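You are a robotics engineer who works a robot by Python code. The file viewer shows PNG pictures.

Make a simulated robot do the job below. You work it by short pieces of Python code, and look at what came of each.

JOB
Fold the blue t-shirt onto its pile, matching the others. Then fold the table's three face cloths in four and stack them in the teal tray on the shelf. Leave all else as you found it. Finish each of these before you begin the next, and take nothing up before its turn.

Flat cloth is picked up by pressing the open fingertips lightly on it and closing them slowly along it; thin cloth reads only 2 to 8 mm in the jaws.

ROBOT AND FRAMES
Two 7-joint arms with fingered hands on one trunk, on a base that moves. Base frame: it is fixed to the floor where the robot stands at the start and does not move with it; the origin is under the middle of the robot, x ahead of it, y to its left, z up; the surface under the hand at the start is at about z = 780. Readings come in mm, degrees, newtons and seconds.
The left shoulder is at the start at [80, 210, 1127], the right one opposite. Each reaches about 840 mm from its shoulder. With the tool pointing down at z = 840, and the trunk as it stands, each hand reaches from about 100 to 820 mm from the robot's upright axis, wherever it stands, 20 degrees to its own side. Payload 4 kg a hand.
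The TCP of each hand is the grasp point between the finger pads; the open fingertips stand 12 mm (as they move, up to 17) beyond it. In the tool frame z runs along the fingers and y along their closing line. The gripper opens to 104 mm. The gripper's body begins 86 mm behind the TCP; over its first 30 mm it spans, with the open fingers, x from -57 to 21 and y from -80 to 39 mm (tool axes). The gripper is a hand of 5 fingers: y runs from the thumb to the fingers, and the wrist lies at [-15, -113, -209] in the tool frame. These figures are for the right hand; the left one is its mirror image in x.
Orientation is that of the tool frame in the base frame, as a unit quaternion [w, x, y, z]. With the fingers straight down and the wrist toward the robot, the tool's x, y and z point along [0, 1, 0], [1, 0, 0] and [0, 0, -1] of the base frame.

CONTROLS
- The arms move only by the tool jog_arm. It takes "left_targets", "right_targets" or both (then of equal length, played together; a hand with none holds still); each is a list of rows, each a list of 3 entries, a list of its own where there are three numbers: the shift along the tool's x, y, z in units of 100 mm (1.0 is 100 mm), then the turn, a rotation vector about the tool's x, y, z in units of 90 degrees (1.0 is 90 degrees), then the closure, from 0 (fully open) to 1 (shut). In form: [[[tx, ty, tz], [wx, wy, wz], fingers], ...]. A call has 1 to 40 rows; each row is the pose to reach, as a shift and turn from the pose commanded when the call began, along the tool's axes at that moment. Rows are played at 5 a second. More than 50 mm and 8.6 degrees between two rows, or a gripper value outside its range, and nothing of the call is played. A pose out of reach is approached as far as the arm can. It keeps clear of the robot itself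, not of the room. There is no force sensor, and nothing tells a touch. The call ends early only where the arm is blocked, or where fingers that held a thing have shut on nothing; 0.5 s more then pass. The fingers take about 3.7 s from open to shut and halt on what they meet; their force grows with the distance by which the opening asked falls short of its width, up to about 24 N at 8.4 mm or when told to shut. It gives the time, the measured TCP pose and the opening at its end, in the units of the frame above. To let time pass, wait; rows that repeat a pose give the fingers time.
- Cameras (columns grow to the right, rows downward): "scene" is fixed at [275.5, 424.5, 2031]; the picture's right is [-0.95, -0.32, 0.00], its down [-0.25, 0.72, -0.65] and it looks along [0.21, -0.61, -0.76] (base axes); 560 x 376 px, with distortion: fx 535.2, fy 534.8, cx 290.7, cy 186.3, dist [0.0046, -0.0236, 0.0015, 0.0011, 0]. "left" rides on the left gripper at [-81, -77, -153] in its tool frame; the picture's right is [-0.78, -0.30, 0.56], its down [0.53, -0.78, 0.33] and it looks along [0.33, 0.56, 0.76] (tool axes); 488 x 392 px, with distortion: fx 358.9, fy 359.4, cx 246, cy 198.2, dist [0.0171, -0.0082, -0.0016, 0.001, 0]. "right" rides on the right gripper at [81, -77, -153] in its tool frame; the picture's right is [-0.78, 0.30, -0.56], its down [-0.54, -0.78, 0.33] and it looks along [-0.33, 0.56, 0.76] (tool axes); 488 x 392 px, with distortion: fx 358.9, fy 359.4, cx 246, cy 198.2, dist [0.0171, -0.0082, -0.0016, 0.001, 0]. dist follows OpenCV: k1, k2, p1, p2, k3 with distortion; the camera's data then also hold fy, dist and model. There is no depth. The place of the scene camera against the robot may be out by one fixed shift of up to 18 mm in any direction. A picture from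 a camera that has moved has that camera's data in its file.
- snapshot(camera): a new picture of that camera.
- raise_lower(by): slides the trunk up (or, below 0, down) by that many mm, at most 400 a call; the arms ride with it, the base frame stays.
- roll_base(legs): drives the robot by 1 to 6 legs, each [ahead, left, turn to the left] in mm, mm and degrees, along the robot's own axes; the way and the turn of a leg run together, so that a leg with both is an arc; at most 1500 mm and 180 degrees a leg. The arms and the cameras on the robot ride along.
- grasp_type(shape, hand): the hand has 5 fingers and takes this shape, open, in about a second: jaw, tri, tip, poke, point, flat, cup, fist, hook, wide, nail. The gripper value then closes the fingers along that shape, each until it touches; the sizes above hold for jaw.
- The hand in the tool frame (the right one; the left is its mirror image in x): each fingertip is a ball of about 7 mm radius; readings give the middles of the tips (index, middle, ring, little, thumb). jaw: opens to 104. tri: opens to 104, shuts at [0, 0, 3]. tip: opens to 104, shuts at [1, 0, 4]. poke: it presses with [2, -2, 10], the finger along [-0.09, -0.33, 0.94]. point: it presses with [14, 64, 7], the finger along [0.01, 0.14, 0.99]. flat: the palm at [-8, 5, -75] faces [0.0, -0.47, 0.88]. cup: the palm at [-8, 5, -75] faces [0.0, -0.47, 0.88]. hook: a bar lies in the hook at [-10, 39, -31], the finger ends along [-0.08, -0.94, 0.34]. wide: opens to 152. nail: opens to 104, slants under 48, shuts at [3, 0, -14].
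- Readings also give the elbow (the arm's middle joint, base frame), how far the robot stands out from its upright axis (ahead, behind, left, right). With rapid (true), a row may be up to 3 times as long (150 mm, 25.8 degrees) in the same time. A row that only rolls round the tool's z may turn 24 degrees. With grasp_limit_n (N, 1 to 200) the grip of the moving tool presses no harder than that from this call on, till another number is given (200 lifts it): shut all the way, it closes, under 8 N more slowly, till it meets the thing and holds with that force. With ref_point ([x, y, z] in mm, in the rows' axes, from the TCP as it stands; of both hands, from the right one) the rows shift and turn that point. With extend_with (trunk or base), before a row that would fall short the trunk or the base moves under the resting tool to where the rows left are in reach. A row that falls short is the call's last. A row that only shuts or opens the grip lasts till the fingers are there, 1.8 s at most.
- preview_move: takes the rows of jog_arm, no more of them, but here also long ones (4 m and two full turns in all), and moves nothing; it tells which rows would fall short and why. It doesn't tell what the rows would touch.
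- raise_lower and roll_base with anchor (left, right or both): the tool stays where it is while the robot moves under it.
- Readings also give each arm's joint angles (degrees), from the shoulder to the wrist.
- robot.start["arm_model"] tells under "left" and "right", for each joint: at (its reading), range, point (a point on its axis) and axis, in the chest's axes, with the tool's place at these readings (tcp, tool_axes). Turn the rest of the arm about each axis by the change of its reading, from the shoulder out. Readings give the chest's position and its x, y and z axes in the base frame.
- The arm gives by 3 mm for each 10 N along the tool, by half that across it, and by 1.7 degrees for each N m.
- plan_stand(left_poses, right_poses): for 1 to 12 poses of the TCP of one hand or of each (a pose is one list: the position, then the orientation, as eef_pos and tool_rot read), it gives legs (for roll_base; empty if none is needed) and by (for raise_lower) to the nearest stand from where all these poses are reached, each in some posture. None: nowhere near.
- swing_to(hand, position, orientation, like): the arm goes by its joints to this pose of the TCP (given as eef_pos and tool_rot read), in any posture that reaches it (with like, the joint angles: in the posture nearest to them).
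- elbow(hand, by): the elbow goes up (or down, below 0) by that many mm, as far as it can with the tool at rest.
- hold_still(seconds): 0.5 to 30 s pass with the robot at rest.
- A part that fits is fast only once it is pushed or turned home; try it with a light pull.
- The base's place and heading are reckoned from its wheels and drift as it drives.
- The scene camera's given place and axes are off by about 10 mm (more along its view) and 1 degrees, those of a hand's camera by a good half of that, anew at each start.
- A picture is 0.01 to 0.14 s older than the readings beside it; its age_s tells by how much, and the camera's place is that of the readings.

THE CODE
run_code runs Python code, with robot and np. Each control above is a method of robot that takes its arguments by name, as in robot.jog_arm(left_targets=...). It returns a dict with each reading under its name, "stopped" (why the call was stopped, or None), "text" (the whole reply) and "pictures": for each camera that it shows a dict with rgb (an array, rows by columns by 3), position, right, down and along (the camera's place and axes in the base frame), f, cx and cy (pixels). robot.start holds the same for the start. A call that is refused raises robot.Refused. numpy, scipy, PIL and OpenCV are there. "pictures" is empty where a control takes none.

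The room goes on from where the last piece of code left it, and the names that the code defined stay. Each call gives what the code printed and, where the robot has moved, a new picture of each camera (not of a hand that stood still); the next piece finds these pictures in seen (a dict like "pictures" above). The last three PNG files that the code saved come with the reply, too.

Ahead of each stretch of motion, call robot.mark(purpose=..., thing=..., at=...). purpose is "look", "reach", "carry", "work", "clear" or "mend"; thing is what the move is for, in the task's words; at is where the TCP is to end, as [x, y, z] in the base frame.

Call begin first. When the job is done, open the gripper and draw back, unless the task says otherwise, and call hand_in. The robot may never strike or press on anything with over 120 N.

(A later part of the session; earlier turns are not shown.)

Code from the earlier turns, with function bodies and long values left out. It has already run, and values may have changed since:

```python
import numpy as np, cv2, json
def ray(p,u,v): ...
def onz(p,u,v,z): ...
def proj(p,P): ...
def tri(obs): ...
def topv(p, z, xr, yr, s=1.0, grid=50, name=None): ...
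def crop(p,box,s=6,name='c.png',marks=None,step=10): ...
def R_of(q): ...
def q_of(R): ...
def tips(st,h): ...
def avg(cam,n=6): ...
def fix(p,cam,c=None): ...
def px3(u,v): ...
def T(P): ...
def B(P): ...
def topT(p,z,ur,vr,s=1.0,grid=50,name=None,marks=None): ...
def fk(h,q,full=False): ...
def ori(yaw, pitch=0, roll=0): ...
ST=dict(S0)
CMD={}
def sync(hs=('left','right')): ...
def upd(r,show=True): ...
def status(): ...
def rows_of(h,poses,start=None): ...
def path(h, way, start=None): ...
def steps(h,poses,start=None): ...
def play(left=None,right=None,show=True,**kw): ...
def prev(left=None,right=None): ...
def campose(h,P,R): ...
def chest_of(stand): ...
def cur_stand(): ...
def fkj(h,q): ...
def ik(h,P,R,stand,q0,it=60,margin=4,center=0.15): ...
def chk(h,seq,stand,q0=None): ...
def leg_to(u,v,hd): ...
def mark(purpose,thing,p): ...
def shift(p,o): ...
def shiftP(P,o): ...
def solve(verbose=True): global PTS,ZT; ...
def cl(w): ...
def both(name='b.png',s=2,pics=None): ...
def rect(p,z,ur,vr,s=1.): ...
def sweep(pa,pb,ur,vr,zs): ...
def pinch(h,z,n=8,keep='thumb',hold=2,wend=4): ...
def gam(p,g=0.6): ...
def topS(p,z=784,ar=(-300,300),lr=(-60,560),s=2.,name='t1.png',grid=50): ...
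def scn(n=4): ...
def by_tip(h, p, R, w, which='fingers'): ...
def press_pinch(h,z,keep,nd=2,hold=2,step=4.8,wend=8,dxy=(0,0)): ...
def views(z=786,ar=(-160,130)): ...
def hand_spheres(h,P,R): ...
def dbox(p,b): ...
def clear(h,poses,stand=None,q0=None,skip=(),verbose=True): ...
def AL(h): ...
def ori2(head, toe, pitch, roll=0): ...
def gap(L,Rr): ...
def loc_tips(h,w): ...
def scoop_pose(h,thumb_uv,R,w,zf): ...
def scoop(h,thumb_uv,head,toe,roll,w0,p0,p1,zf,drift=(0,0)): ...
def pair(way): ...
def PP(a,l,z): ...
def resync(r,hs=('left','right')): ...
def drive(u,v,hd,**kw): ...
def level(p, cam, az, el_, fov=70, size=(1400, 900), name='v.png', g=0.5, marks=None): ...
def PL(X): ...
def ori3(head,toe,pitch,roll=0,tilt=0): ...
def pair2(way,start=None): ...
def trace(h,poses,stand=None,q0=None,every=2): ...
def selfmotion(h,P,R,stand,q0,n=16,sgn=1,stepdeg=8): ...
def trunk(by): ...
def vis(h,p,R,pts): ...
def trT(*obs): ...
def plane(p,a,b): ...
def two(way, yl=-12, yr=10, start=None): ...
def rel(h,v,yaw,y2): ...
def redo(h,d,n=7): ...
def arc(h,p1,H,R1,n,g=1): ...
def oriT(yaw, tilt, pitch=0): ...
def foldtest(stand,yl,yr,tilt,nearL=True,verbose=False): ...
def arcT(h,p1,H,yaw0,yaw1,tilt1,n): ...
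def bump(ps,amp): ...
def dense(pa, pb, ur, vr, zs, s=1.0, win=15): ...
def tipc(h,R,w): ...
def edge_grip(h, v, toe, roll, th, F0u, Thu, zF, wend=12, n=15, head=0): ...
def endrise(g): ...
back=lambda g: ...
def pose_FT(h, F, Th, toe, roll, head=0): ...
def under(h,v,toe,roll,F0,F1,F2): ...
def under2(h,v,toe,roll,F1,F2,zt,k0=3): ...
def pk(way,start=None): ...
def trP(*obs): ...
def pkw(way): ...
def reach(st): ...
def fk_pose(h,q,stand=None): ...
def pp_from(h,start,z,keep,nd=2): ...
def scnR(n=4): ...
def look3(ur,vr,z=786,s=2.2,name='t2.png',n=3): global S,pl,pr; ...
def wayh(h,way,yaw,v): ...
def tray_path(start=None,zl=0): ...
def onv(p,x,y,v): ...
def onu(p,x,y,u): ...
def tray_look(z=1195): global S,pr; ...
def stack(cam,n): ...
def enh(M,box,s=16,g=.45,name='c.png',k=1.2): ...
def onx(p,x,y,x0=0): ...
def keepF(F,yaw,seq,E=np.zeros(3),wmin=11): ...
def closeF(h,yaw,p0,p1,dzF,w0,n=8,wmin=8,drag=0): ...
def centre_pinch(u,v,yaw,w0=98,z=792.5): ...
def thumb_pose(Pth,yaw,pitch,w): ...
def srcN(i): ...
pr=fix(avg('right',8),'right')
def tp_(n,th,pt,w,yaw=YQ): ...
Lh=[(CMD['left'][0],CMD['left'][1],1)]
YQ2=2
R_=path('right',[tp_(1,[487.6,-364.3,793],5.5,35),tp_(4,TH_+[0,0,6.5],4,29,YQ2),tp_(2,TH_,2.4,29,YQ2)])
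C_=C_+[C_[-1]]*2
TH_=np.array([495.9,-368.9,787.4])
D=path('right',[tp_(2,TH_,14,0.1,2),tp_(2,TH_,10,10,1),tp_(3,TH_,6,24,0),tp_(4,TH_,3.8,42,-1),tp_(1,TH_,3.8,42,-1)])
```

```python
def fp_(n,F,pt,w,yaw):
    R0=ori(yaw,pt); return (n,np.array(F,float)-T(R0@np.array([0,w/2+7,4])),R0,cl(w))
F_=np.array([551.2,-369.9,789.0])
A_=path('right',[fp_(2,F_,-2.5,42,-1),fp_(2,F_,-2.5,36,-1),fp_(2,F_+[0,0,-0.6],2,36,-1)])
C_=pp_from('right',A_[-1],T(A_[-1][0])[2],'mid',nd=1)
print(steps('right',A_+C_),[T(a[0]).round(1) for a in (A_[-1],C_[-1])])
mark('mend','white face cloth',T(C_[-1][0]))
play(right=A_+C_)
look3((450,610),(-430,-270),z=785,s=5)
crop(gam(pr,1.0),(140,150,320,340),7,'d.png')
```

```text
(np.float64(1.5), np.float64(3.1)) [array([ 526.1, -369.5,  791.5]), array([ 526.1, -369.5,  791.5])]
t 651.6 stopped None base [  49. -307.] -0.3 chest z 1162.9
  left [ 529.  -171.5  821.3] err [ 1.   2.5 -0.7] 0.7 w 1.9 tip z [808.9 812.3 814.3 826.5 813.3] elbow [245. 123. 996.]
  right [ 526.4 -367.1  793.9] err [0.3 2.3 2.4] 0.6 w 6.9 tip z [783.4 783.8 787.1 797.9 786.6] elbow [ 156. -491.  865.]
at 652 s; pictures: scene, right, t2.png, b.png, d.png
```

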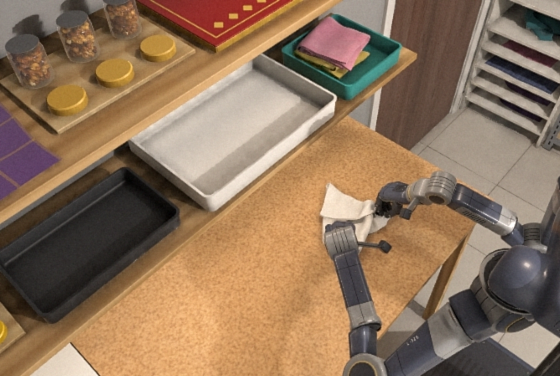

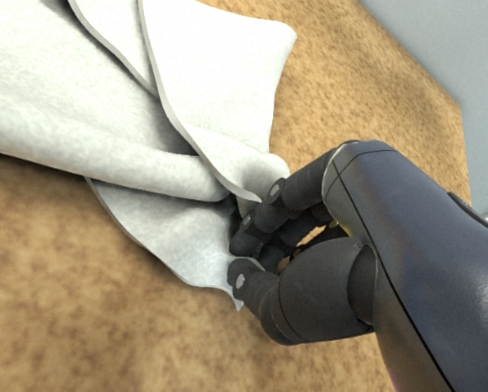

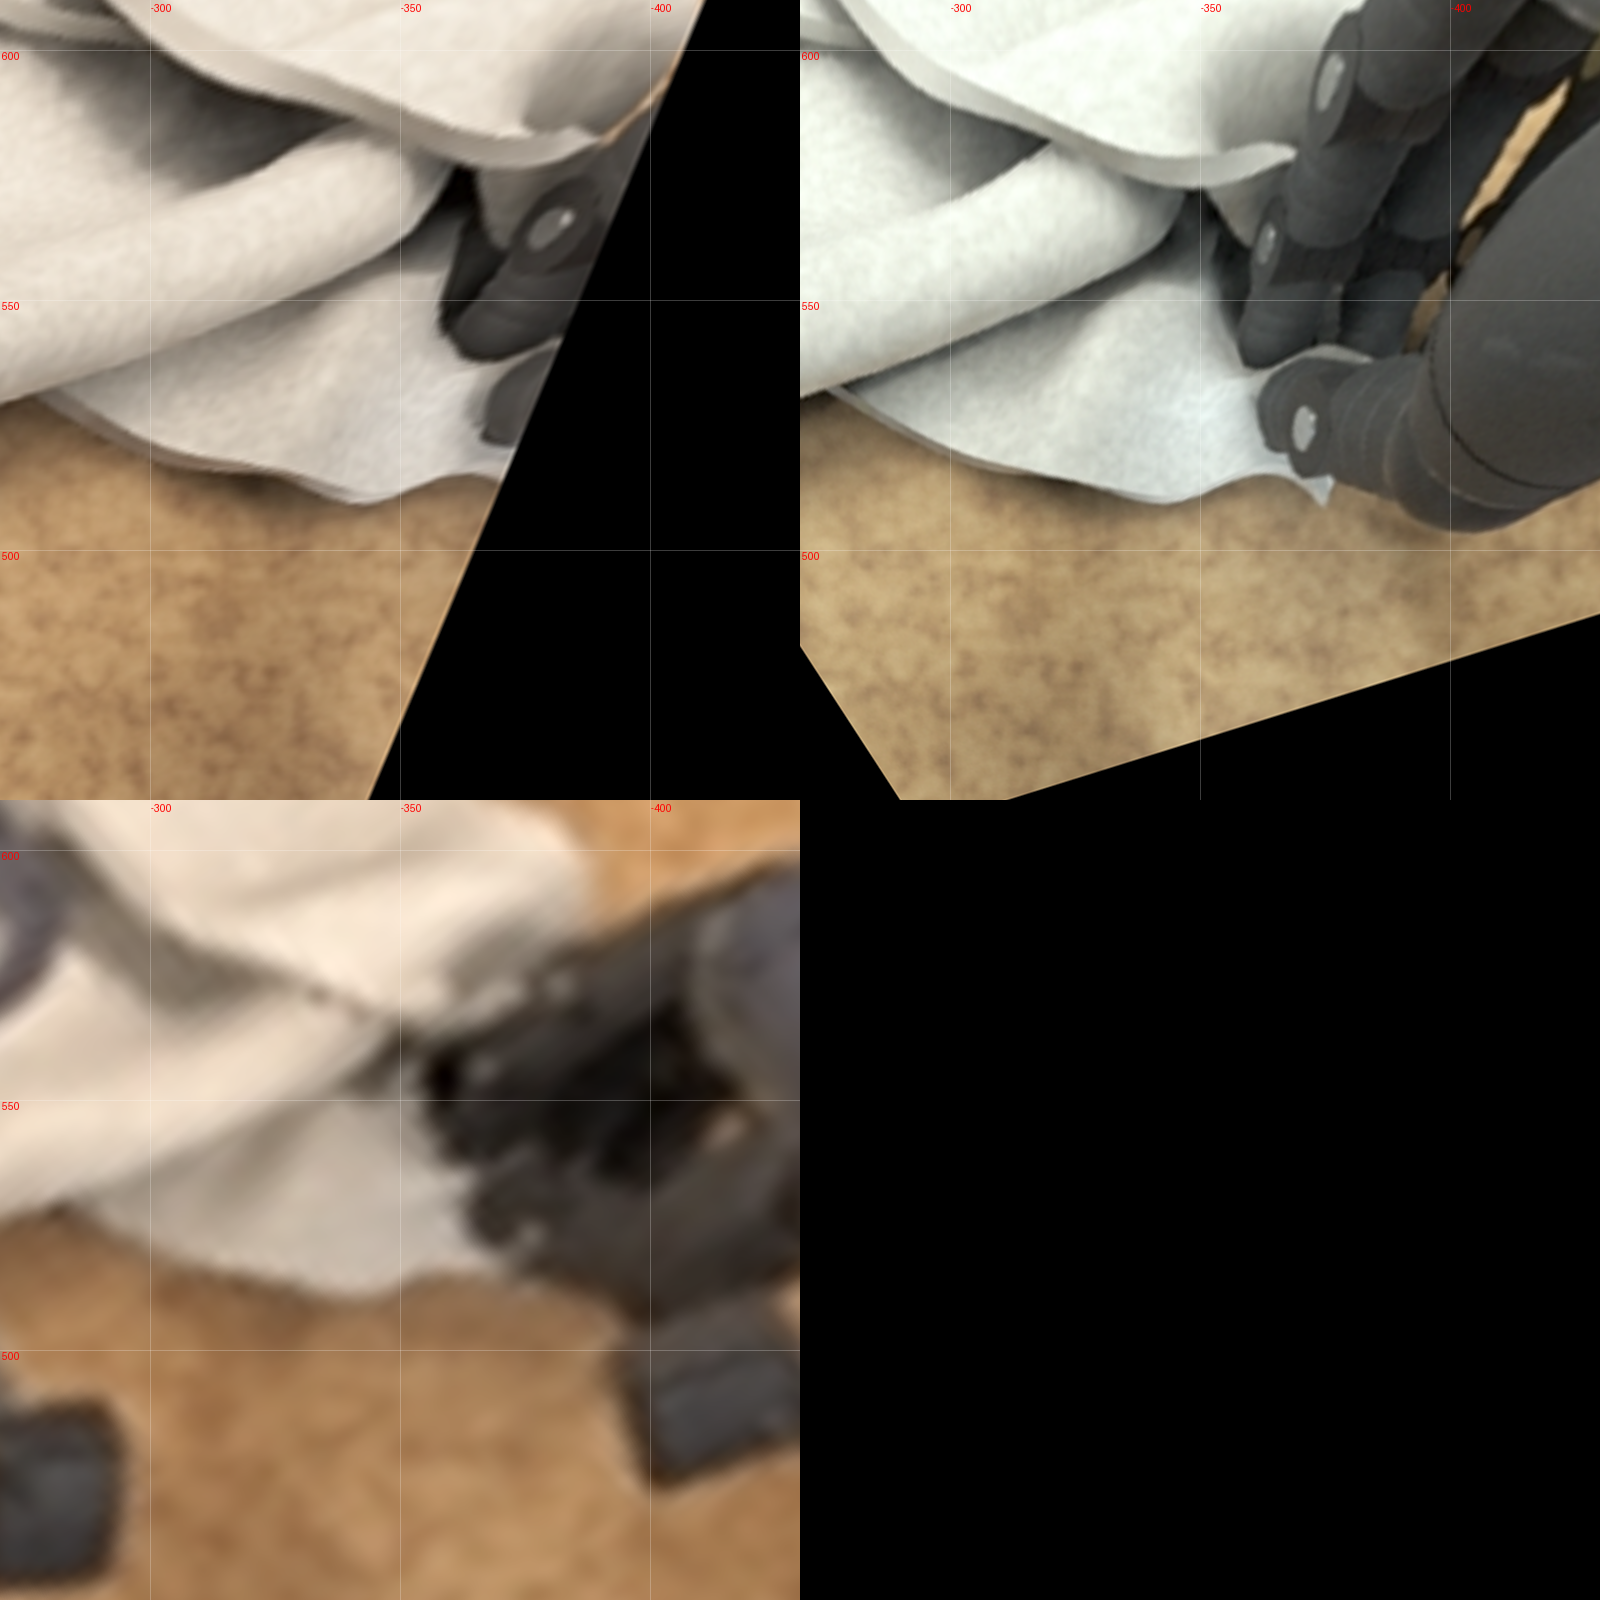

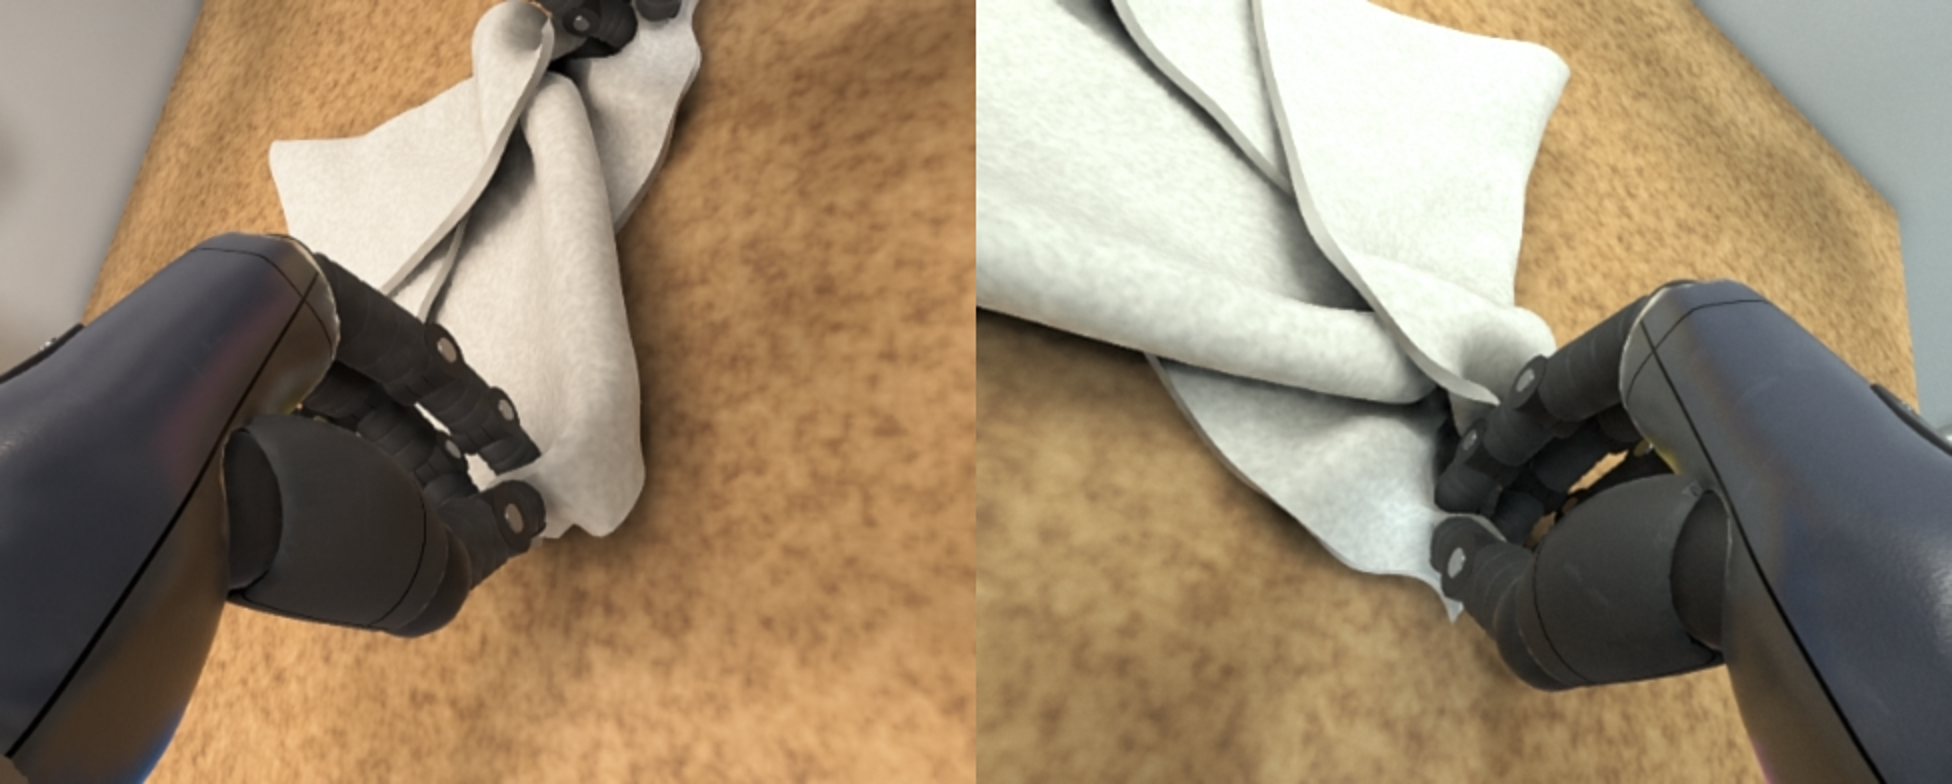

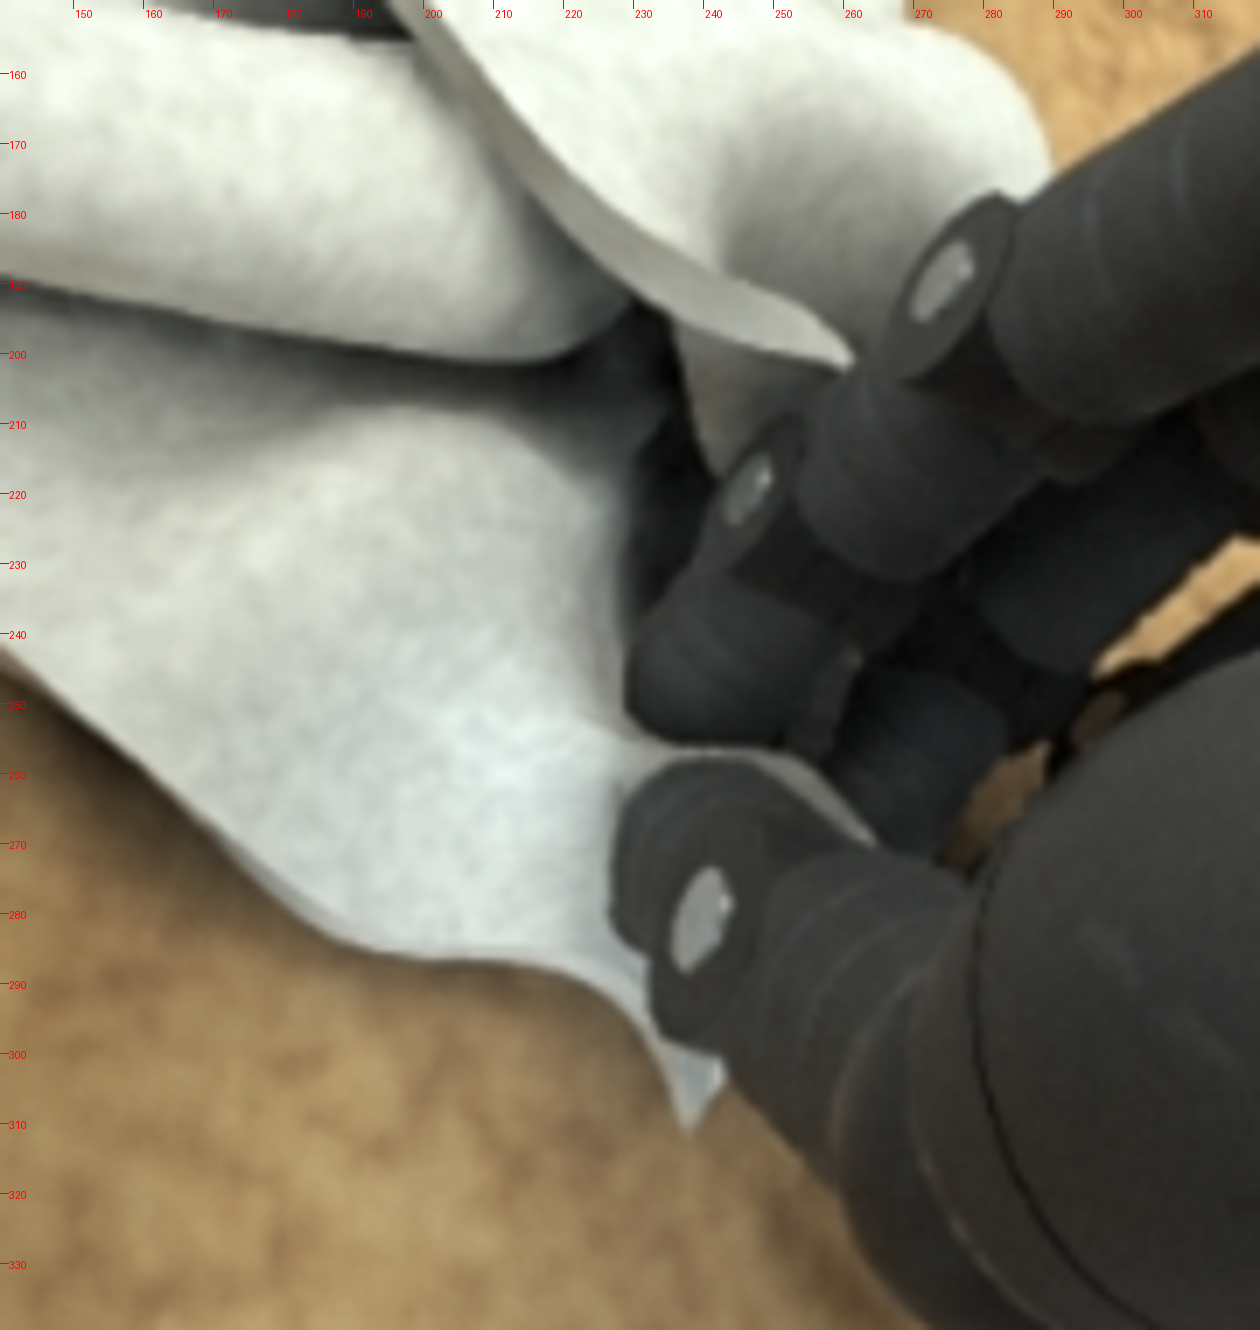

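```python
VC=-295
L=path('left',[(4,[520,-174,858],ori(-40,2),1),(5,[503,VC+119,970],ori(-24,4),1),(5,[490,VC+119,1075],ori(-16,4),1)])
R_=path('right',[(4,[519,-392,845],ori(3,3),1),(5,[503,VC-117,966],ori(9,4),1),(5,[490,VC-119,1075],ori(12,4),1)])
print(steps('left',L),steps('right',R_),gap(L,R_)); clear('left',L); clear('right',R_)
rr=prev(L,R_)
if 'every row' in rr['text'] and gap(L,R_)[0]>=10:
    mark('mend','white face cloth',[490,VC,1075])
    play(L,R_); print(ST['right_joint angles'],ST['left_joint angles'])
    pl=fix(avg('left',3),'left'); pr=fix(avg('right',3),'right'); S=scnR(6)
    both('b.png',2,{'left':pl,'right':pr}); crop(gam(S,.9),(300,110,480,290),6,'c.png')
```

```text
(np.float64(28.0), np.float64(4.0)) (np.float64(29.1), np.float64(1.2)) (60, 13, 10, 10)
left ik err 0.0 {'table': (55, 0, 0)} q [ 53.  96. -65. 119.  76. -83.  52.]
right ik err 0.3 {'table': (28, 0, 0)} q [-74.  97.  66. 118. -73. -86. -57.]
every row is in reach
left fingertips at the last pose, as now bent (base frame): [[390.0, -361.0, 1070.0], [397.0, -341.0, 1073.0], [405.0, -328.0, 1074.0], [415.0, -316.0, 1086.0], [382.0, -350.0, 1073.0]]
right fingertips at the last pose, as now bent (base frame): [[307.0, -567.0, 1073.0], [301.0, -582.0, 1072.0], [294.0, -598.0, 1076.0], [292.0, -612.0, 1088.0], [291.0, -567.0, 1075.0]]
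t 655.0 stopped None base [  49. -307.] -0.4 chest z 1163.7
  left [ 489.8 -173.3 1074.2] err [-0.2  2.7 -0.8] 0.4 w 0.0 tip z [1062.8 1066.7 1067.2 1079.7 1066.2] elbow [ 326.  122. 1111.]
  right [ 488.5 -414.1 1074.9] err [-1.5 -0.1 -0.1] 0.3 w 2.5 tip z [1064.5 1066.1 1068.1 1079.9 1068.9] elbow [ 274. -286. 1044.]
[-55.2, 69.3, 42.5, 119.3, -49.8, -115.2, -40.6] [45.7, 82.1, -54.9, 120.0, 66.5, -98.9, 46.7]
at 655 s; pictures: scene, right, left, b.png, c.png
```

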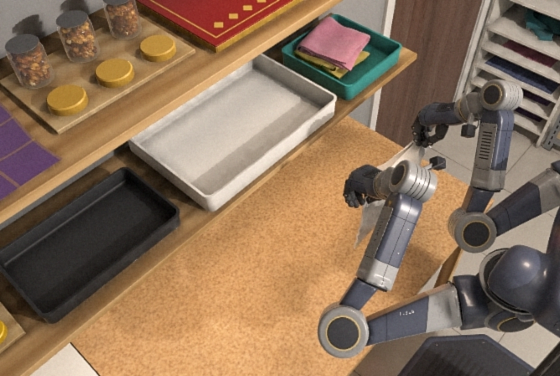

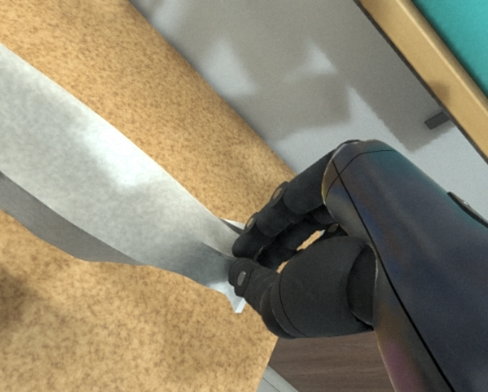

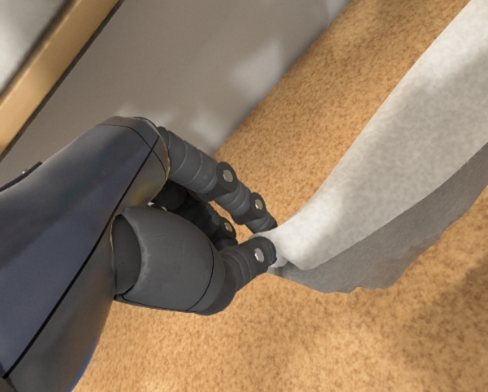

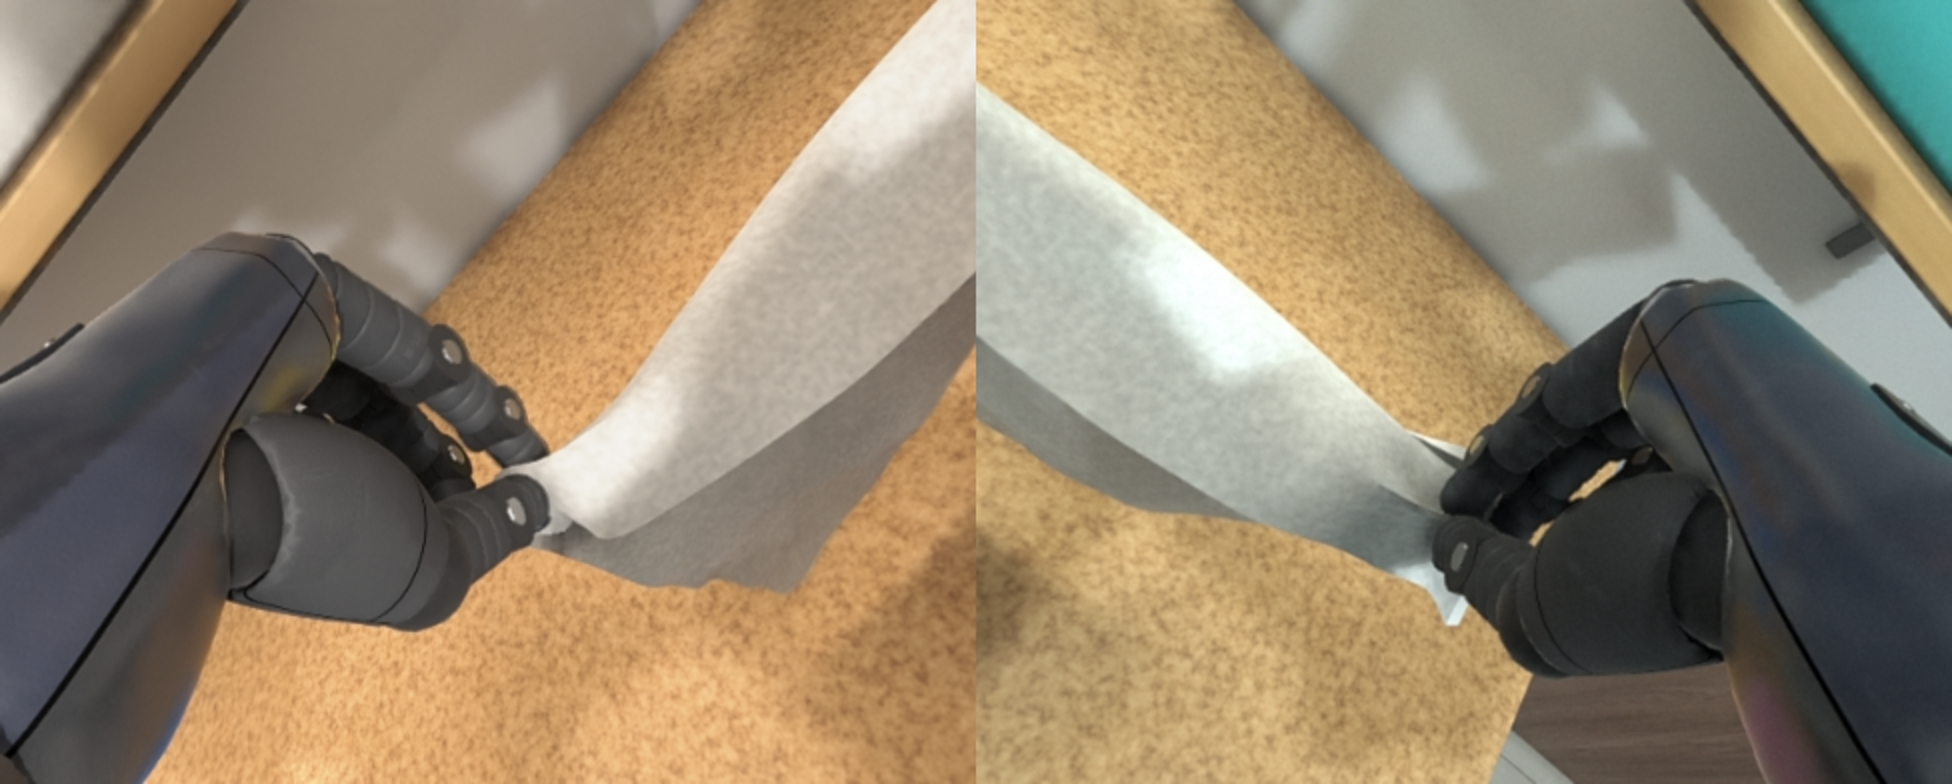

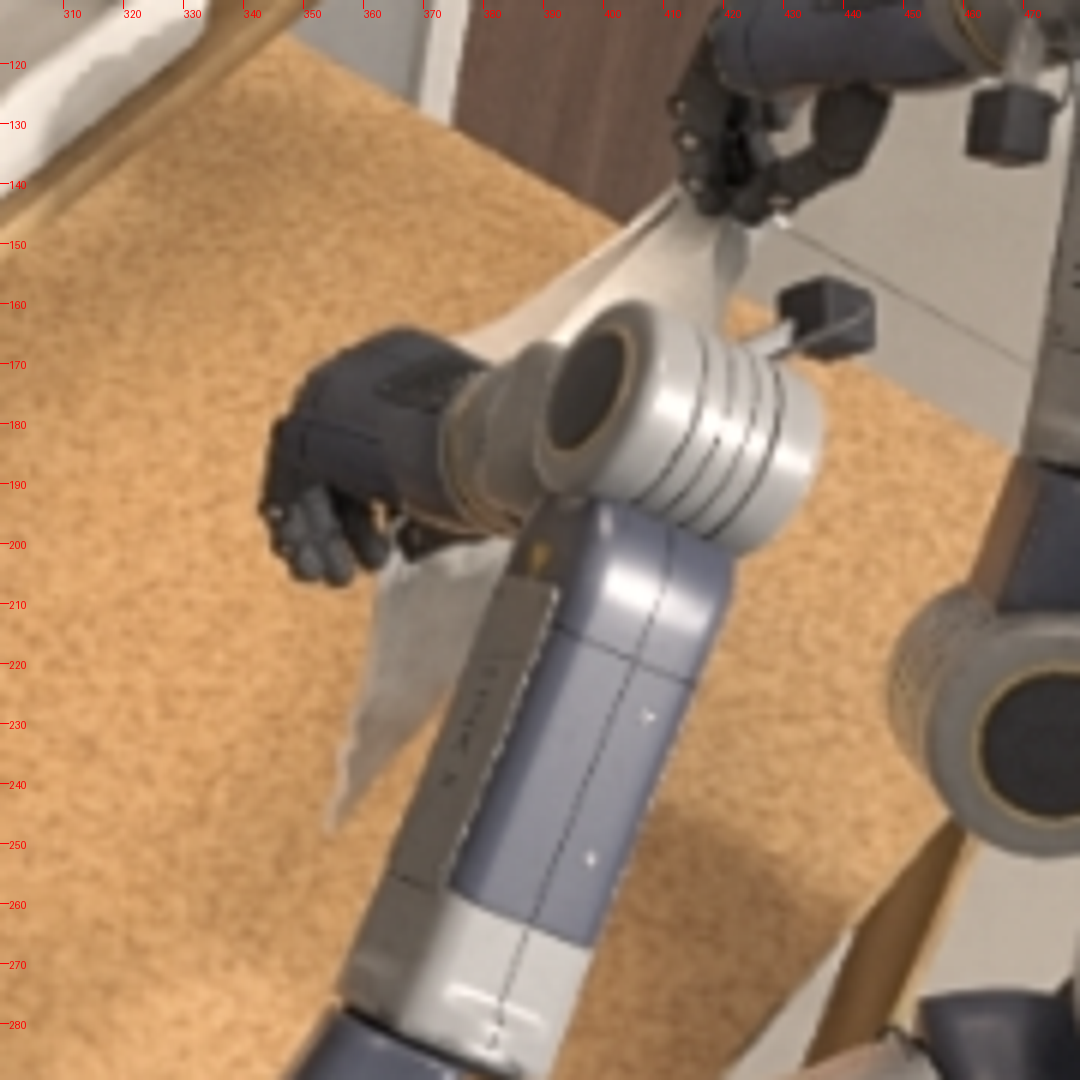

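```python
pl=fix(avg('left',6),'left'); pr=fix(avg('right',6),'right'); S=scnR(10)
print('BL',trT((S,354.3,247.5),(pl,395,296)))
for x,y in [(410,268),(450,218),(487,175)]: print([onu(pl,x,y,u) for u in (485,495,505,515)])
for x,y in [(3,213),(40,237),(80,255),(130,259)]: print('r',[onu(pr,x,y,u) for u in (485,495,505,515)])
crop(gam(pl,.9),(230,120,488,320),5,'d.png',step=20); crop(gam(pr,.9),(0,130,280,330),5,'e.png',step=20)
```

```text
BL (array([ 508.6, -194.8,  826.6]), array([6.1, 6.1]))
[array([ 485., -227.,  909.]), array([ 495., -227.,  880.]), array([ 505., -227.,  850.]), array([ 515., -227.,  820.])]
[array([ 485., -274.,  931.]), array([ 495., -279.,  904.]), array([ 505., -283.,  876.]), array([ 515., -288.,  848.])]
[array([ 485., -311.,  945.]), array([ 495., -319.,  918.]), array([ 505., -327.,  892.]), array([ 515., -335.,  865.])]
r [array([ 485., -284.,  924.]), array([ 495., -277.,  893.]), array([ 505., -270.,  863.]), array([ 515., -264.,  832.])]
r [array([ 485., -315.,  933.]), array([ 495., -312.,  903.]), array([ 505., -308.,  874.]), array([ 515., -305.,  844.])]
r [array([ 485., -346.,  955.]), array([ 495., -345.,  928.]), array([ 505., -345.,  900.]), array([ 515., -344.,  873.])]
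r [array([ 485., -370., 1004.]), array([ 495., -373.,  981.]), array([ 505., -375.,  959.]), array([ 515., -377.,  936.])]
at 659 s; pictures: d.png, e.png
```

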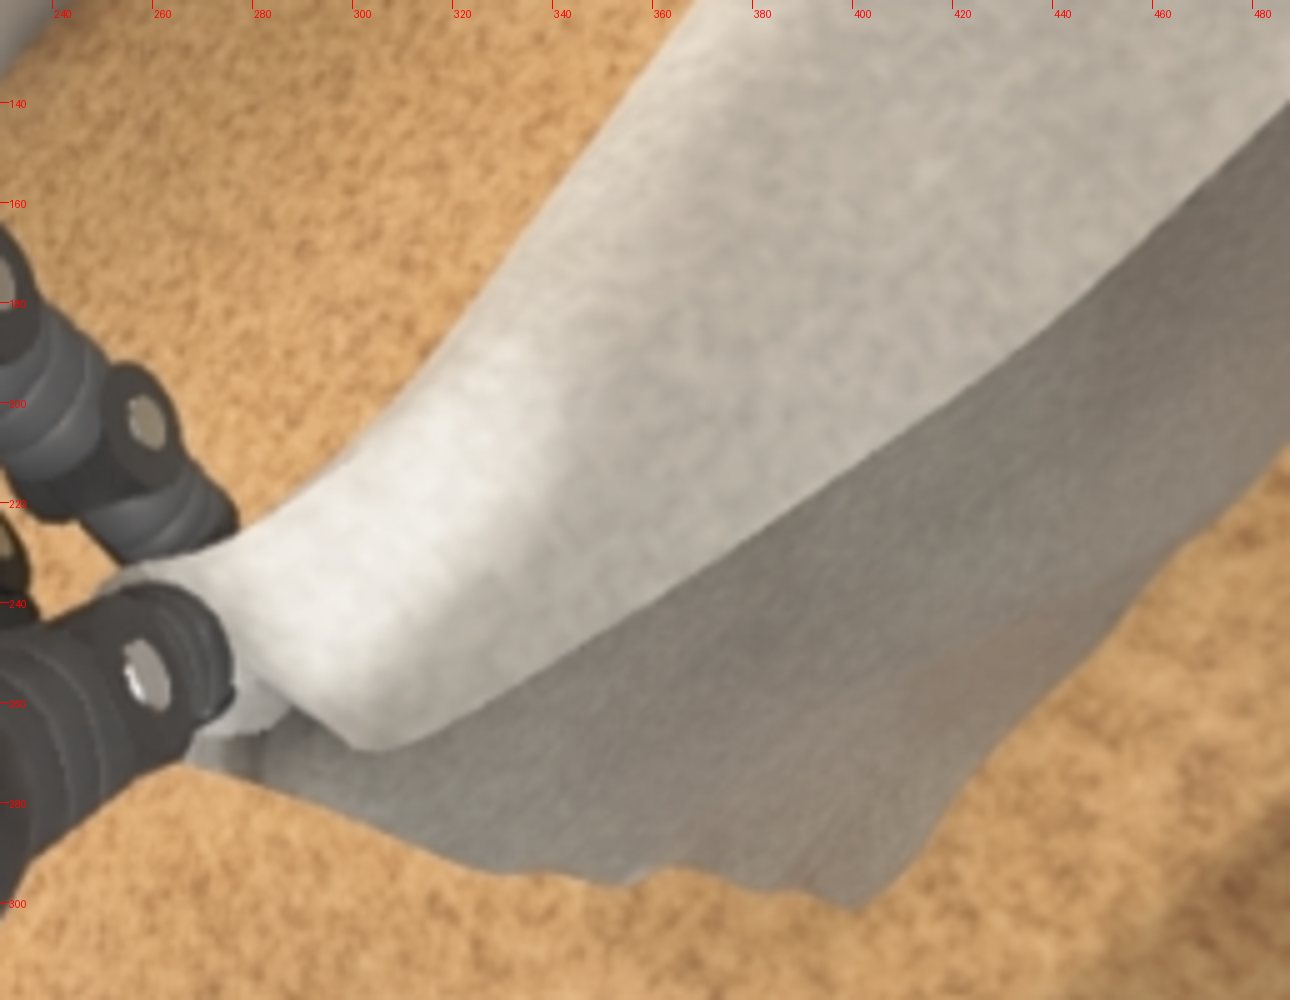

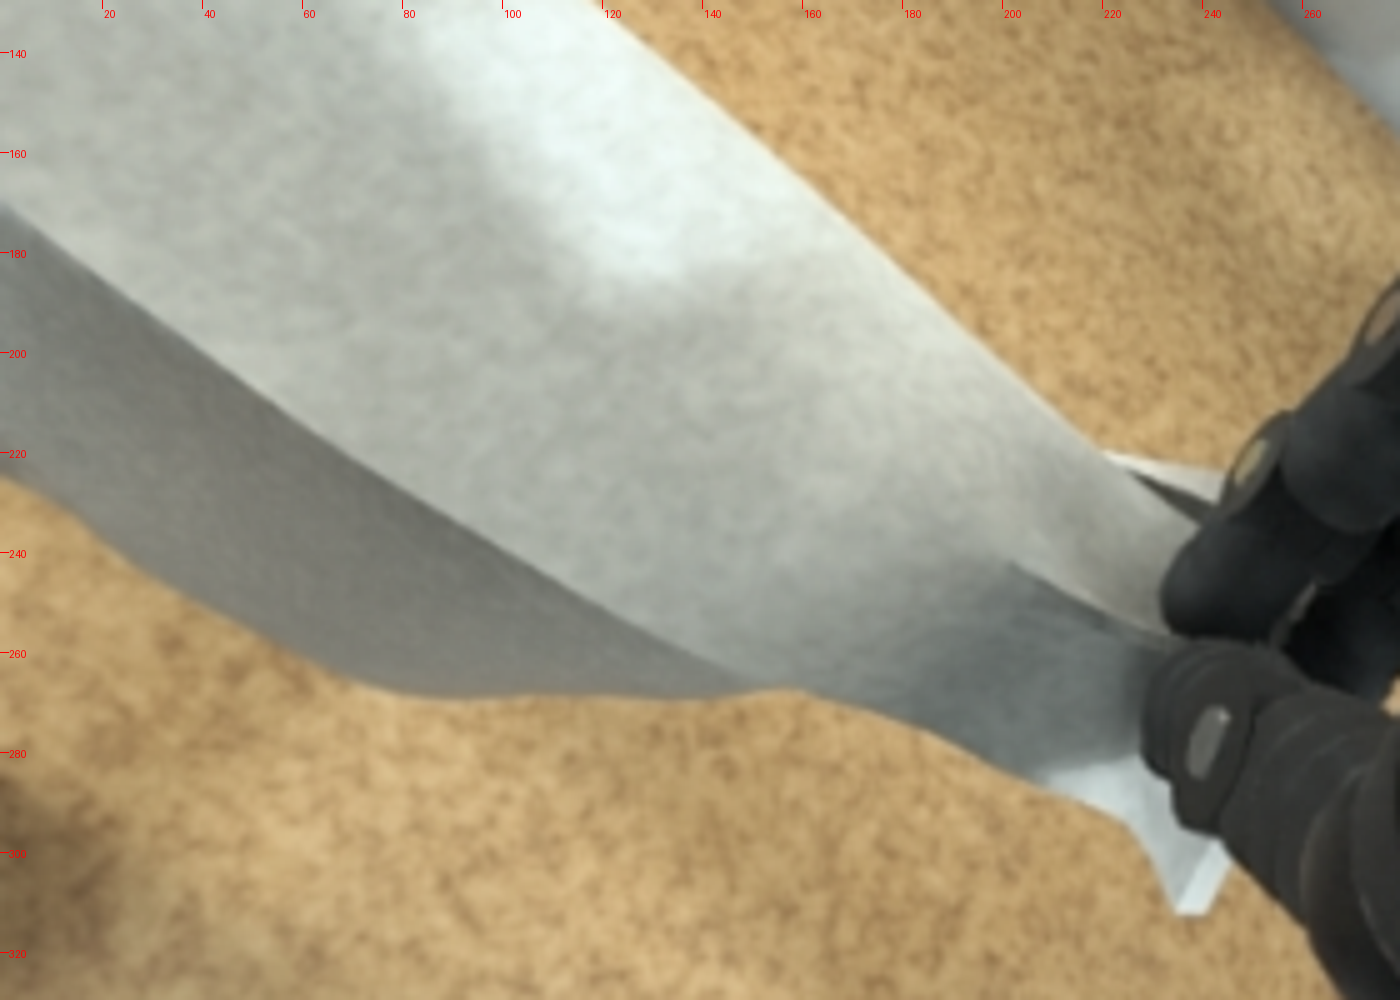

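```python
L=path('left',[(3,[497,VC+119,1040],ori(-16,4),1),(3,[550,VC+119,1008],ori(-16,5),1),(8,[692,VC+119,880],ori(-15,5),1)])
R_=path('right',[(3,[498,VC-119,1040],ori(12,4),1),(3,[551,VC-119,1008],ori(12,5),1),(8,[693,VC-119,879],ori(12,5),1)])
print(steps('left',L),steps('right',R_),gap(L,R_)); clear('left',L); clear('right',R_)
rr=prev(L,R_)
```

```text
(np.float64(31.6), np.float64(0.3)) (np.float64(31.7), np.float64(0.3)) (59, 13, 10, 10)
left ik err 0.1 {'shelf': (41, 12, 9)} q [ 34.  68. -80.  76.  47. -56.  29.]
right ik err 0.2 {'shelf': (43, 13, 9)} q [-46.  70.  82.  74. -39. -61. -46.]
every row is in reach
left fingertips at the last pose, as now bent (base frame): [[576.0, -441.0, 876.0], [582.0, -418.0, 878.0], [591.0, -403.0, 880.0], [601.0, -391.0, 892.0], [568.0, -429.0, 879.0]]
right fingertips at the last pose, as now bent (base frame): [[496.0, -646.0, 878.0], [488.0, -660.0, 879.0], [481.0, -675.0, 881.0], [478.0, -689.0, 893.0], [481.0, -645.0, 881.0]]
at 661 s; pictures: scene
```

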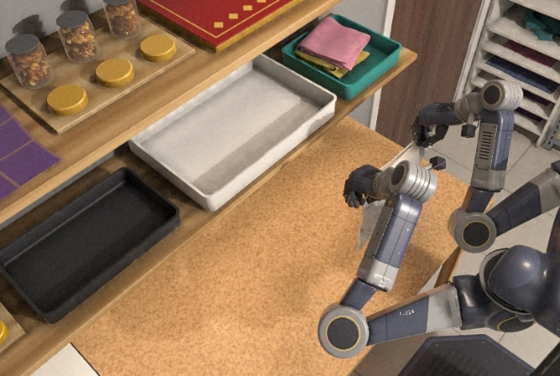

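```python
mark('work','white face cloth',[692,VC,880])
play(L,R_); print(ST['right_joint angles'],ST['left_joint angles'])
look3((460,780),(-500,-100),z=785,s=2.1)
crop(gam(S,.9),(280,130,440,290),7,'c.png')
```

```text
t 664.4 stopped None base [  49. -307.] -0.4 chest z 1162.6
  left [ 692.7 -171.5  879.2] err [ 0.7  4.5 -0.8] 0.3 w 0.0 tip z [867.6 870.5 872.1 884.8 871.9] elbow [ 341.   69. 1030.]
  right [ 693.1 -411.9  880.3] err [0.1 2.1 1.3] 0.5 w 2.5 tip z [870.1 871.6 873.3 885.  874.3] elbow [ 301. -327. 1011.]
[-44.0, 61.1, 68.3, 75.6, -30.8, -66.5, -37.7] [34.8, 64.7, -74.8, 76.9, 44.2, -59.0, 26.3]
at 664 s; pictures: scene, right, left, t2.png, b.png, c.png
```

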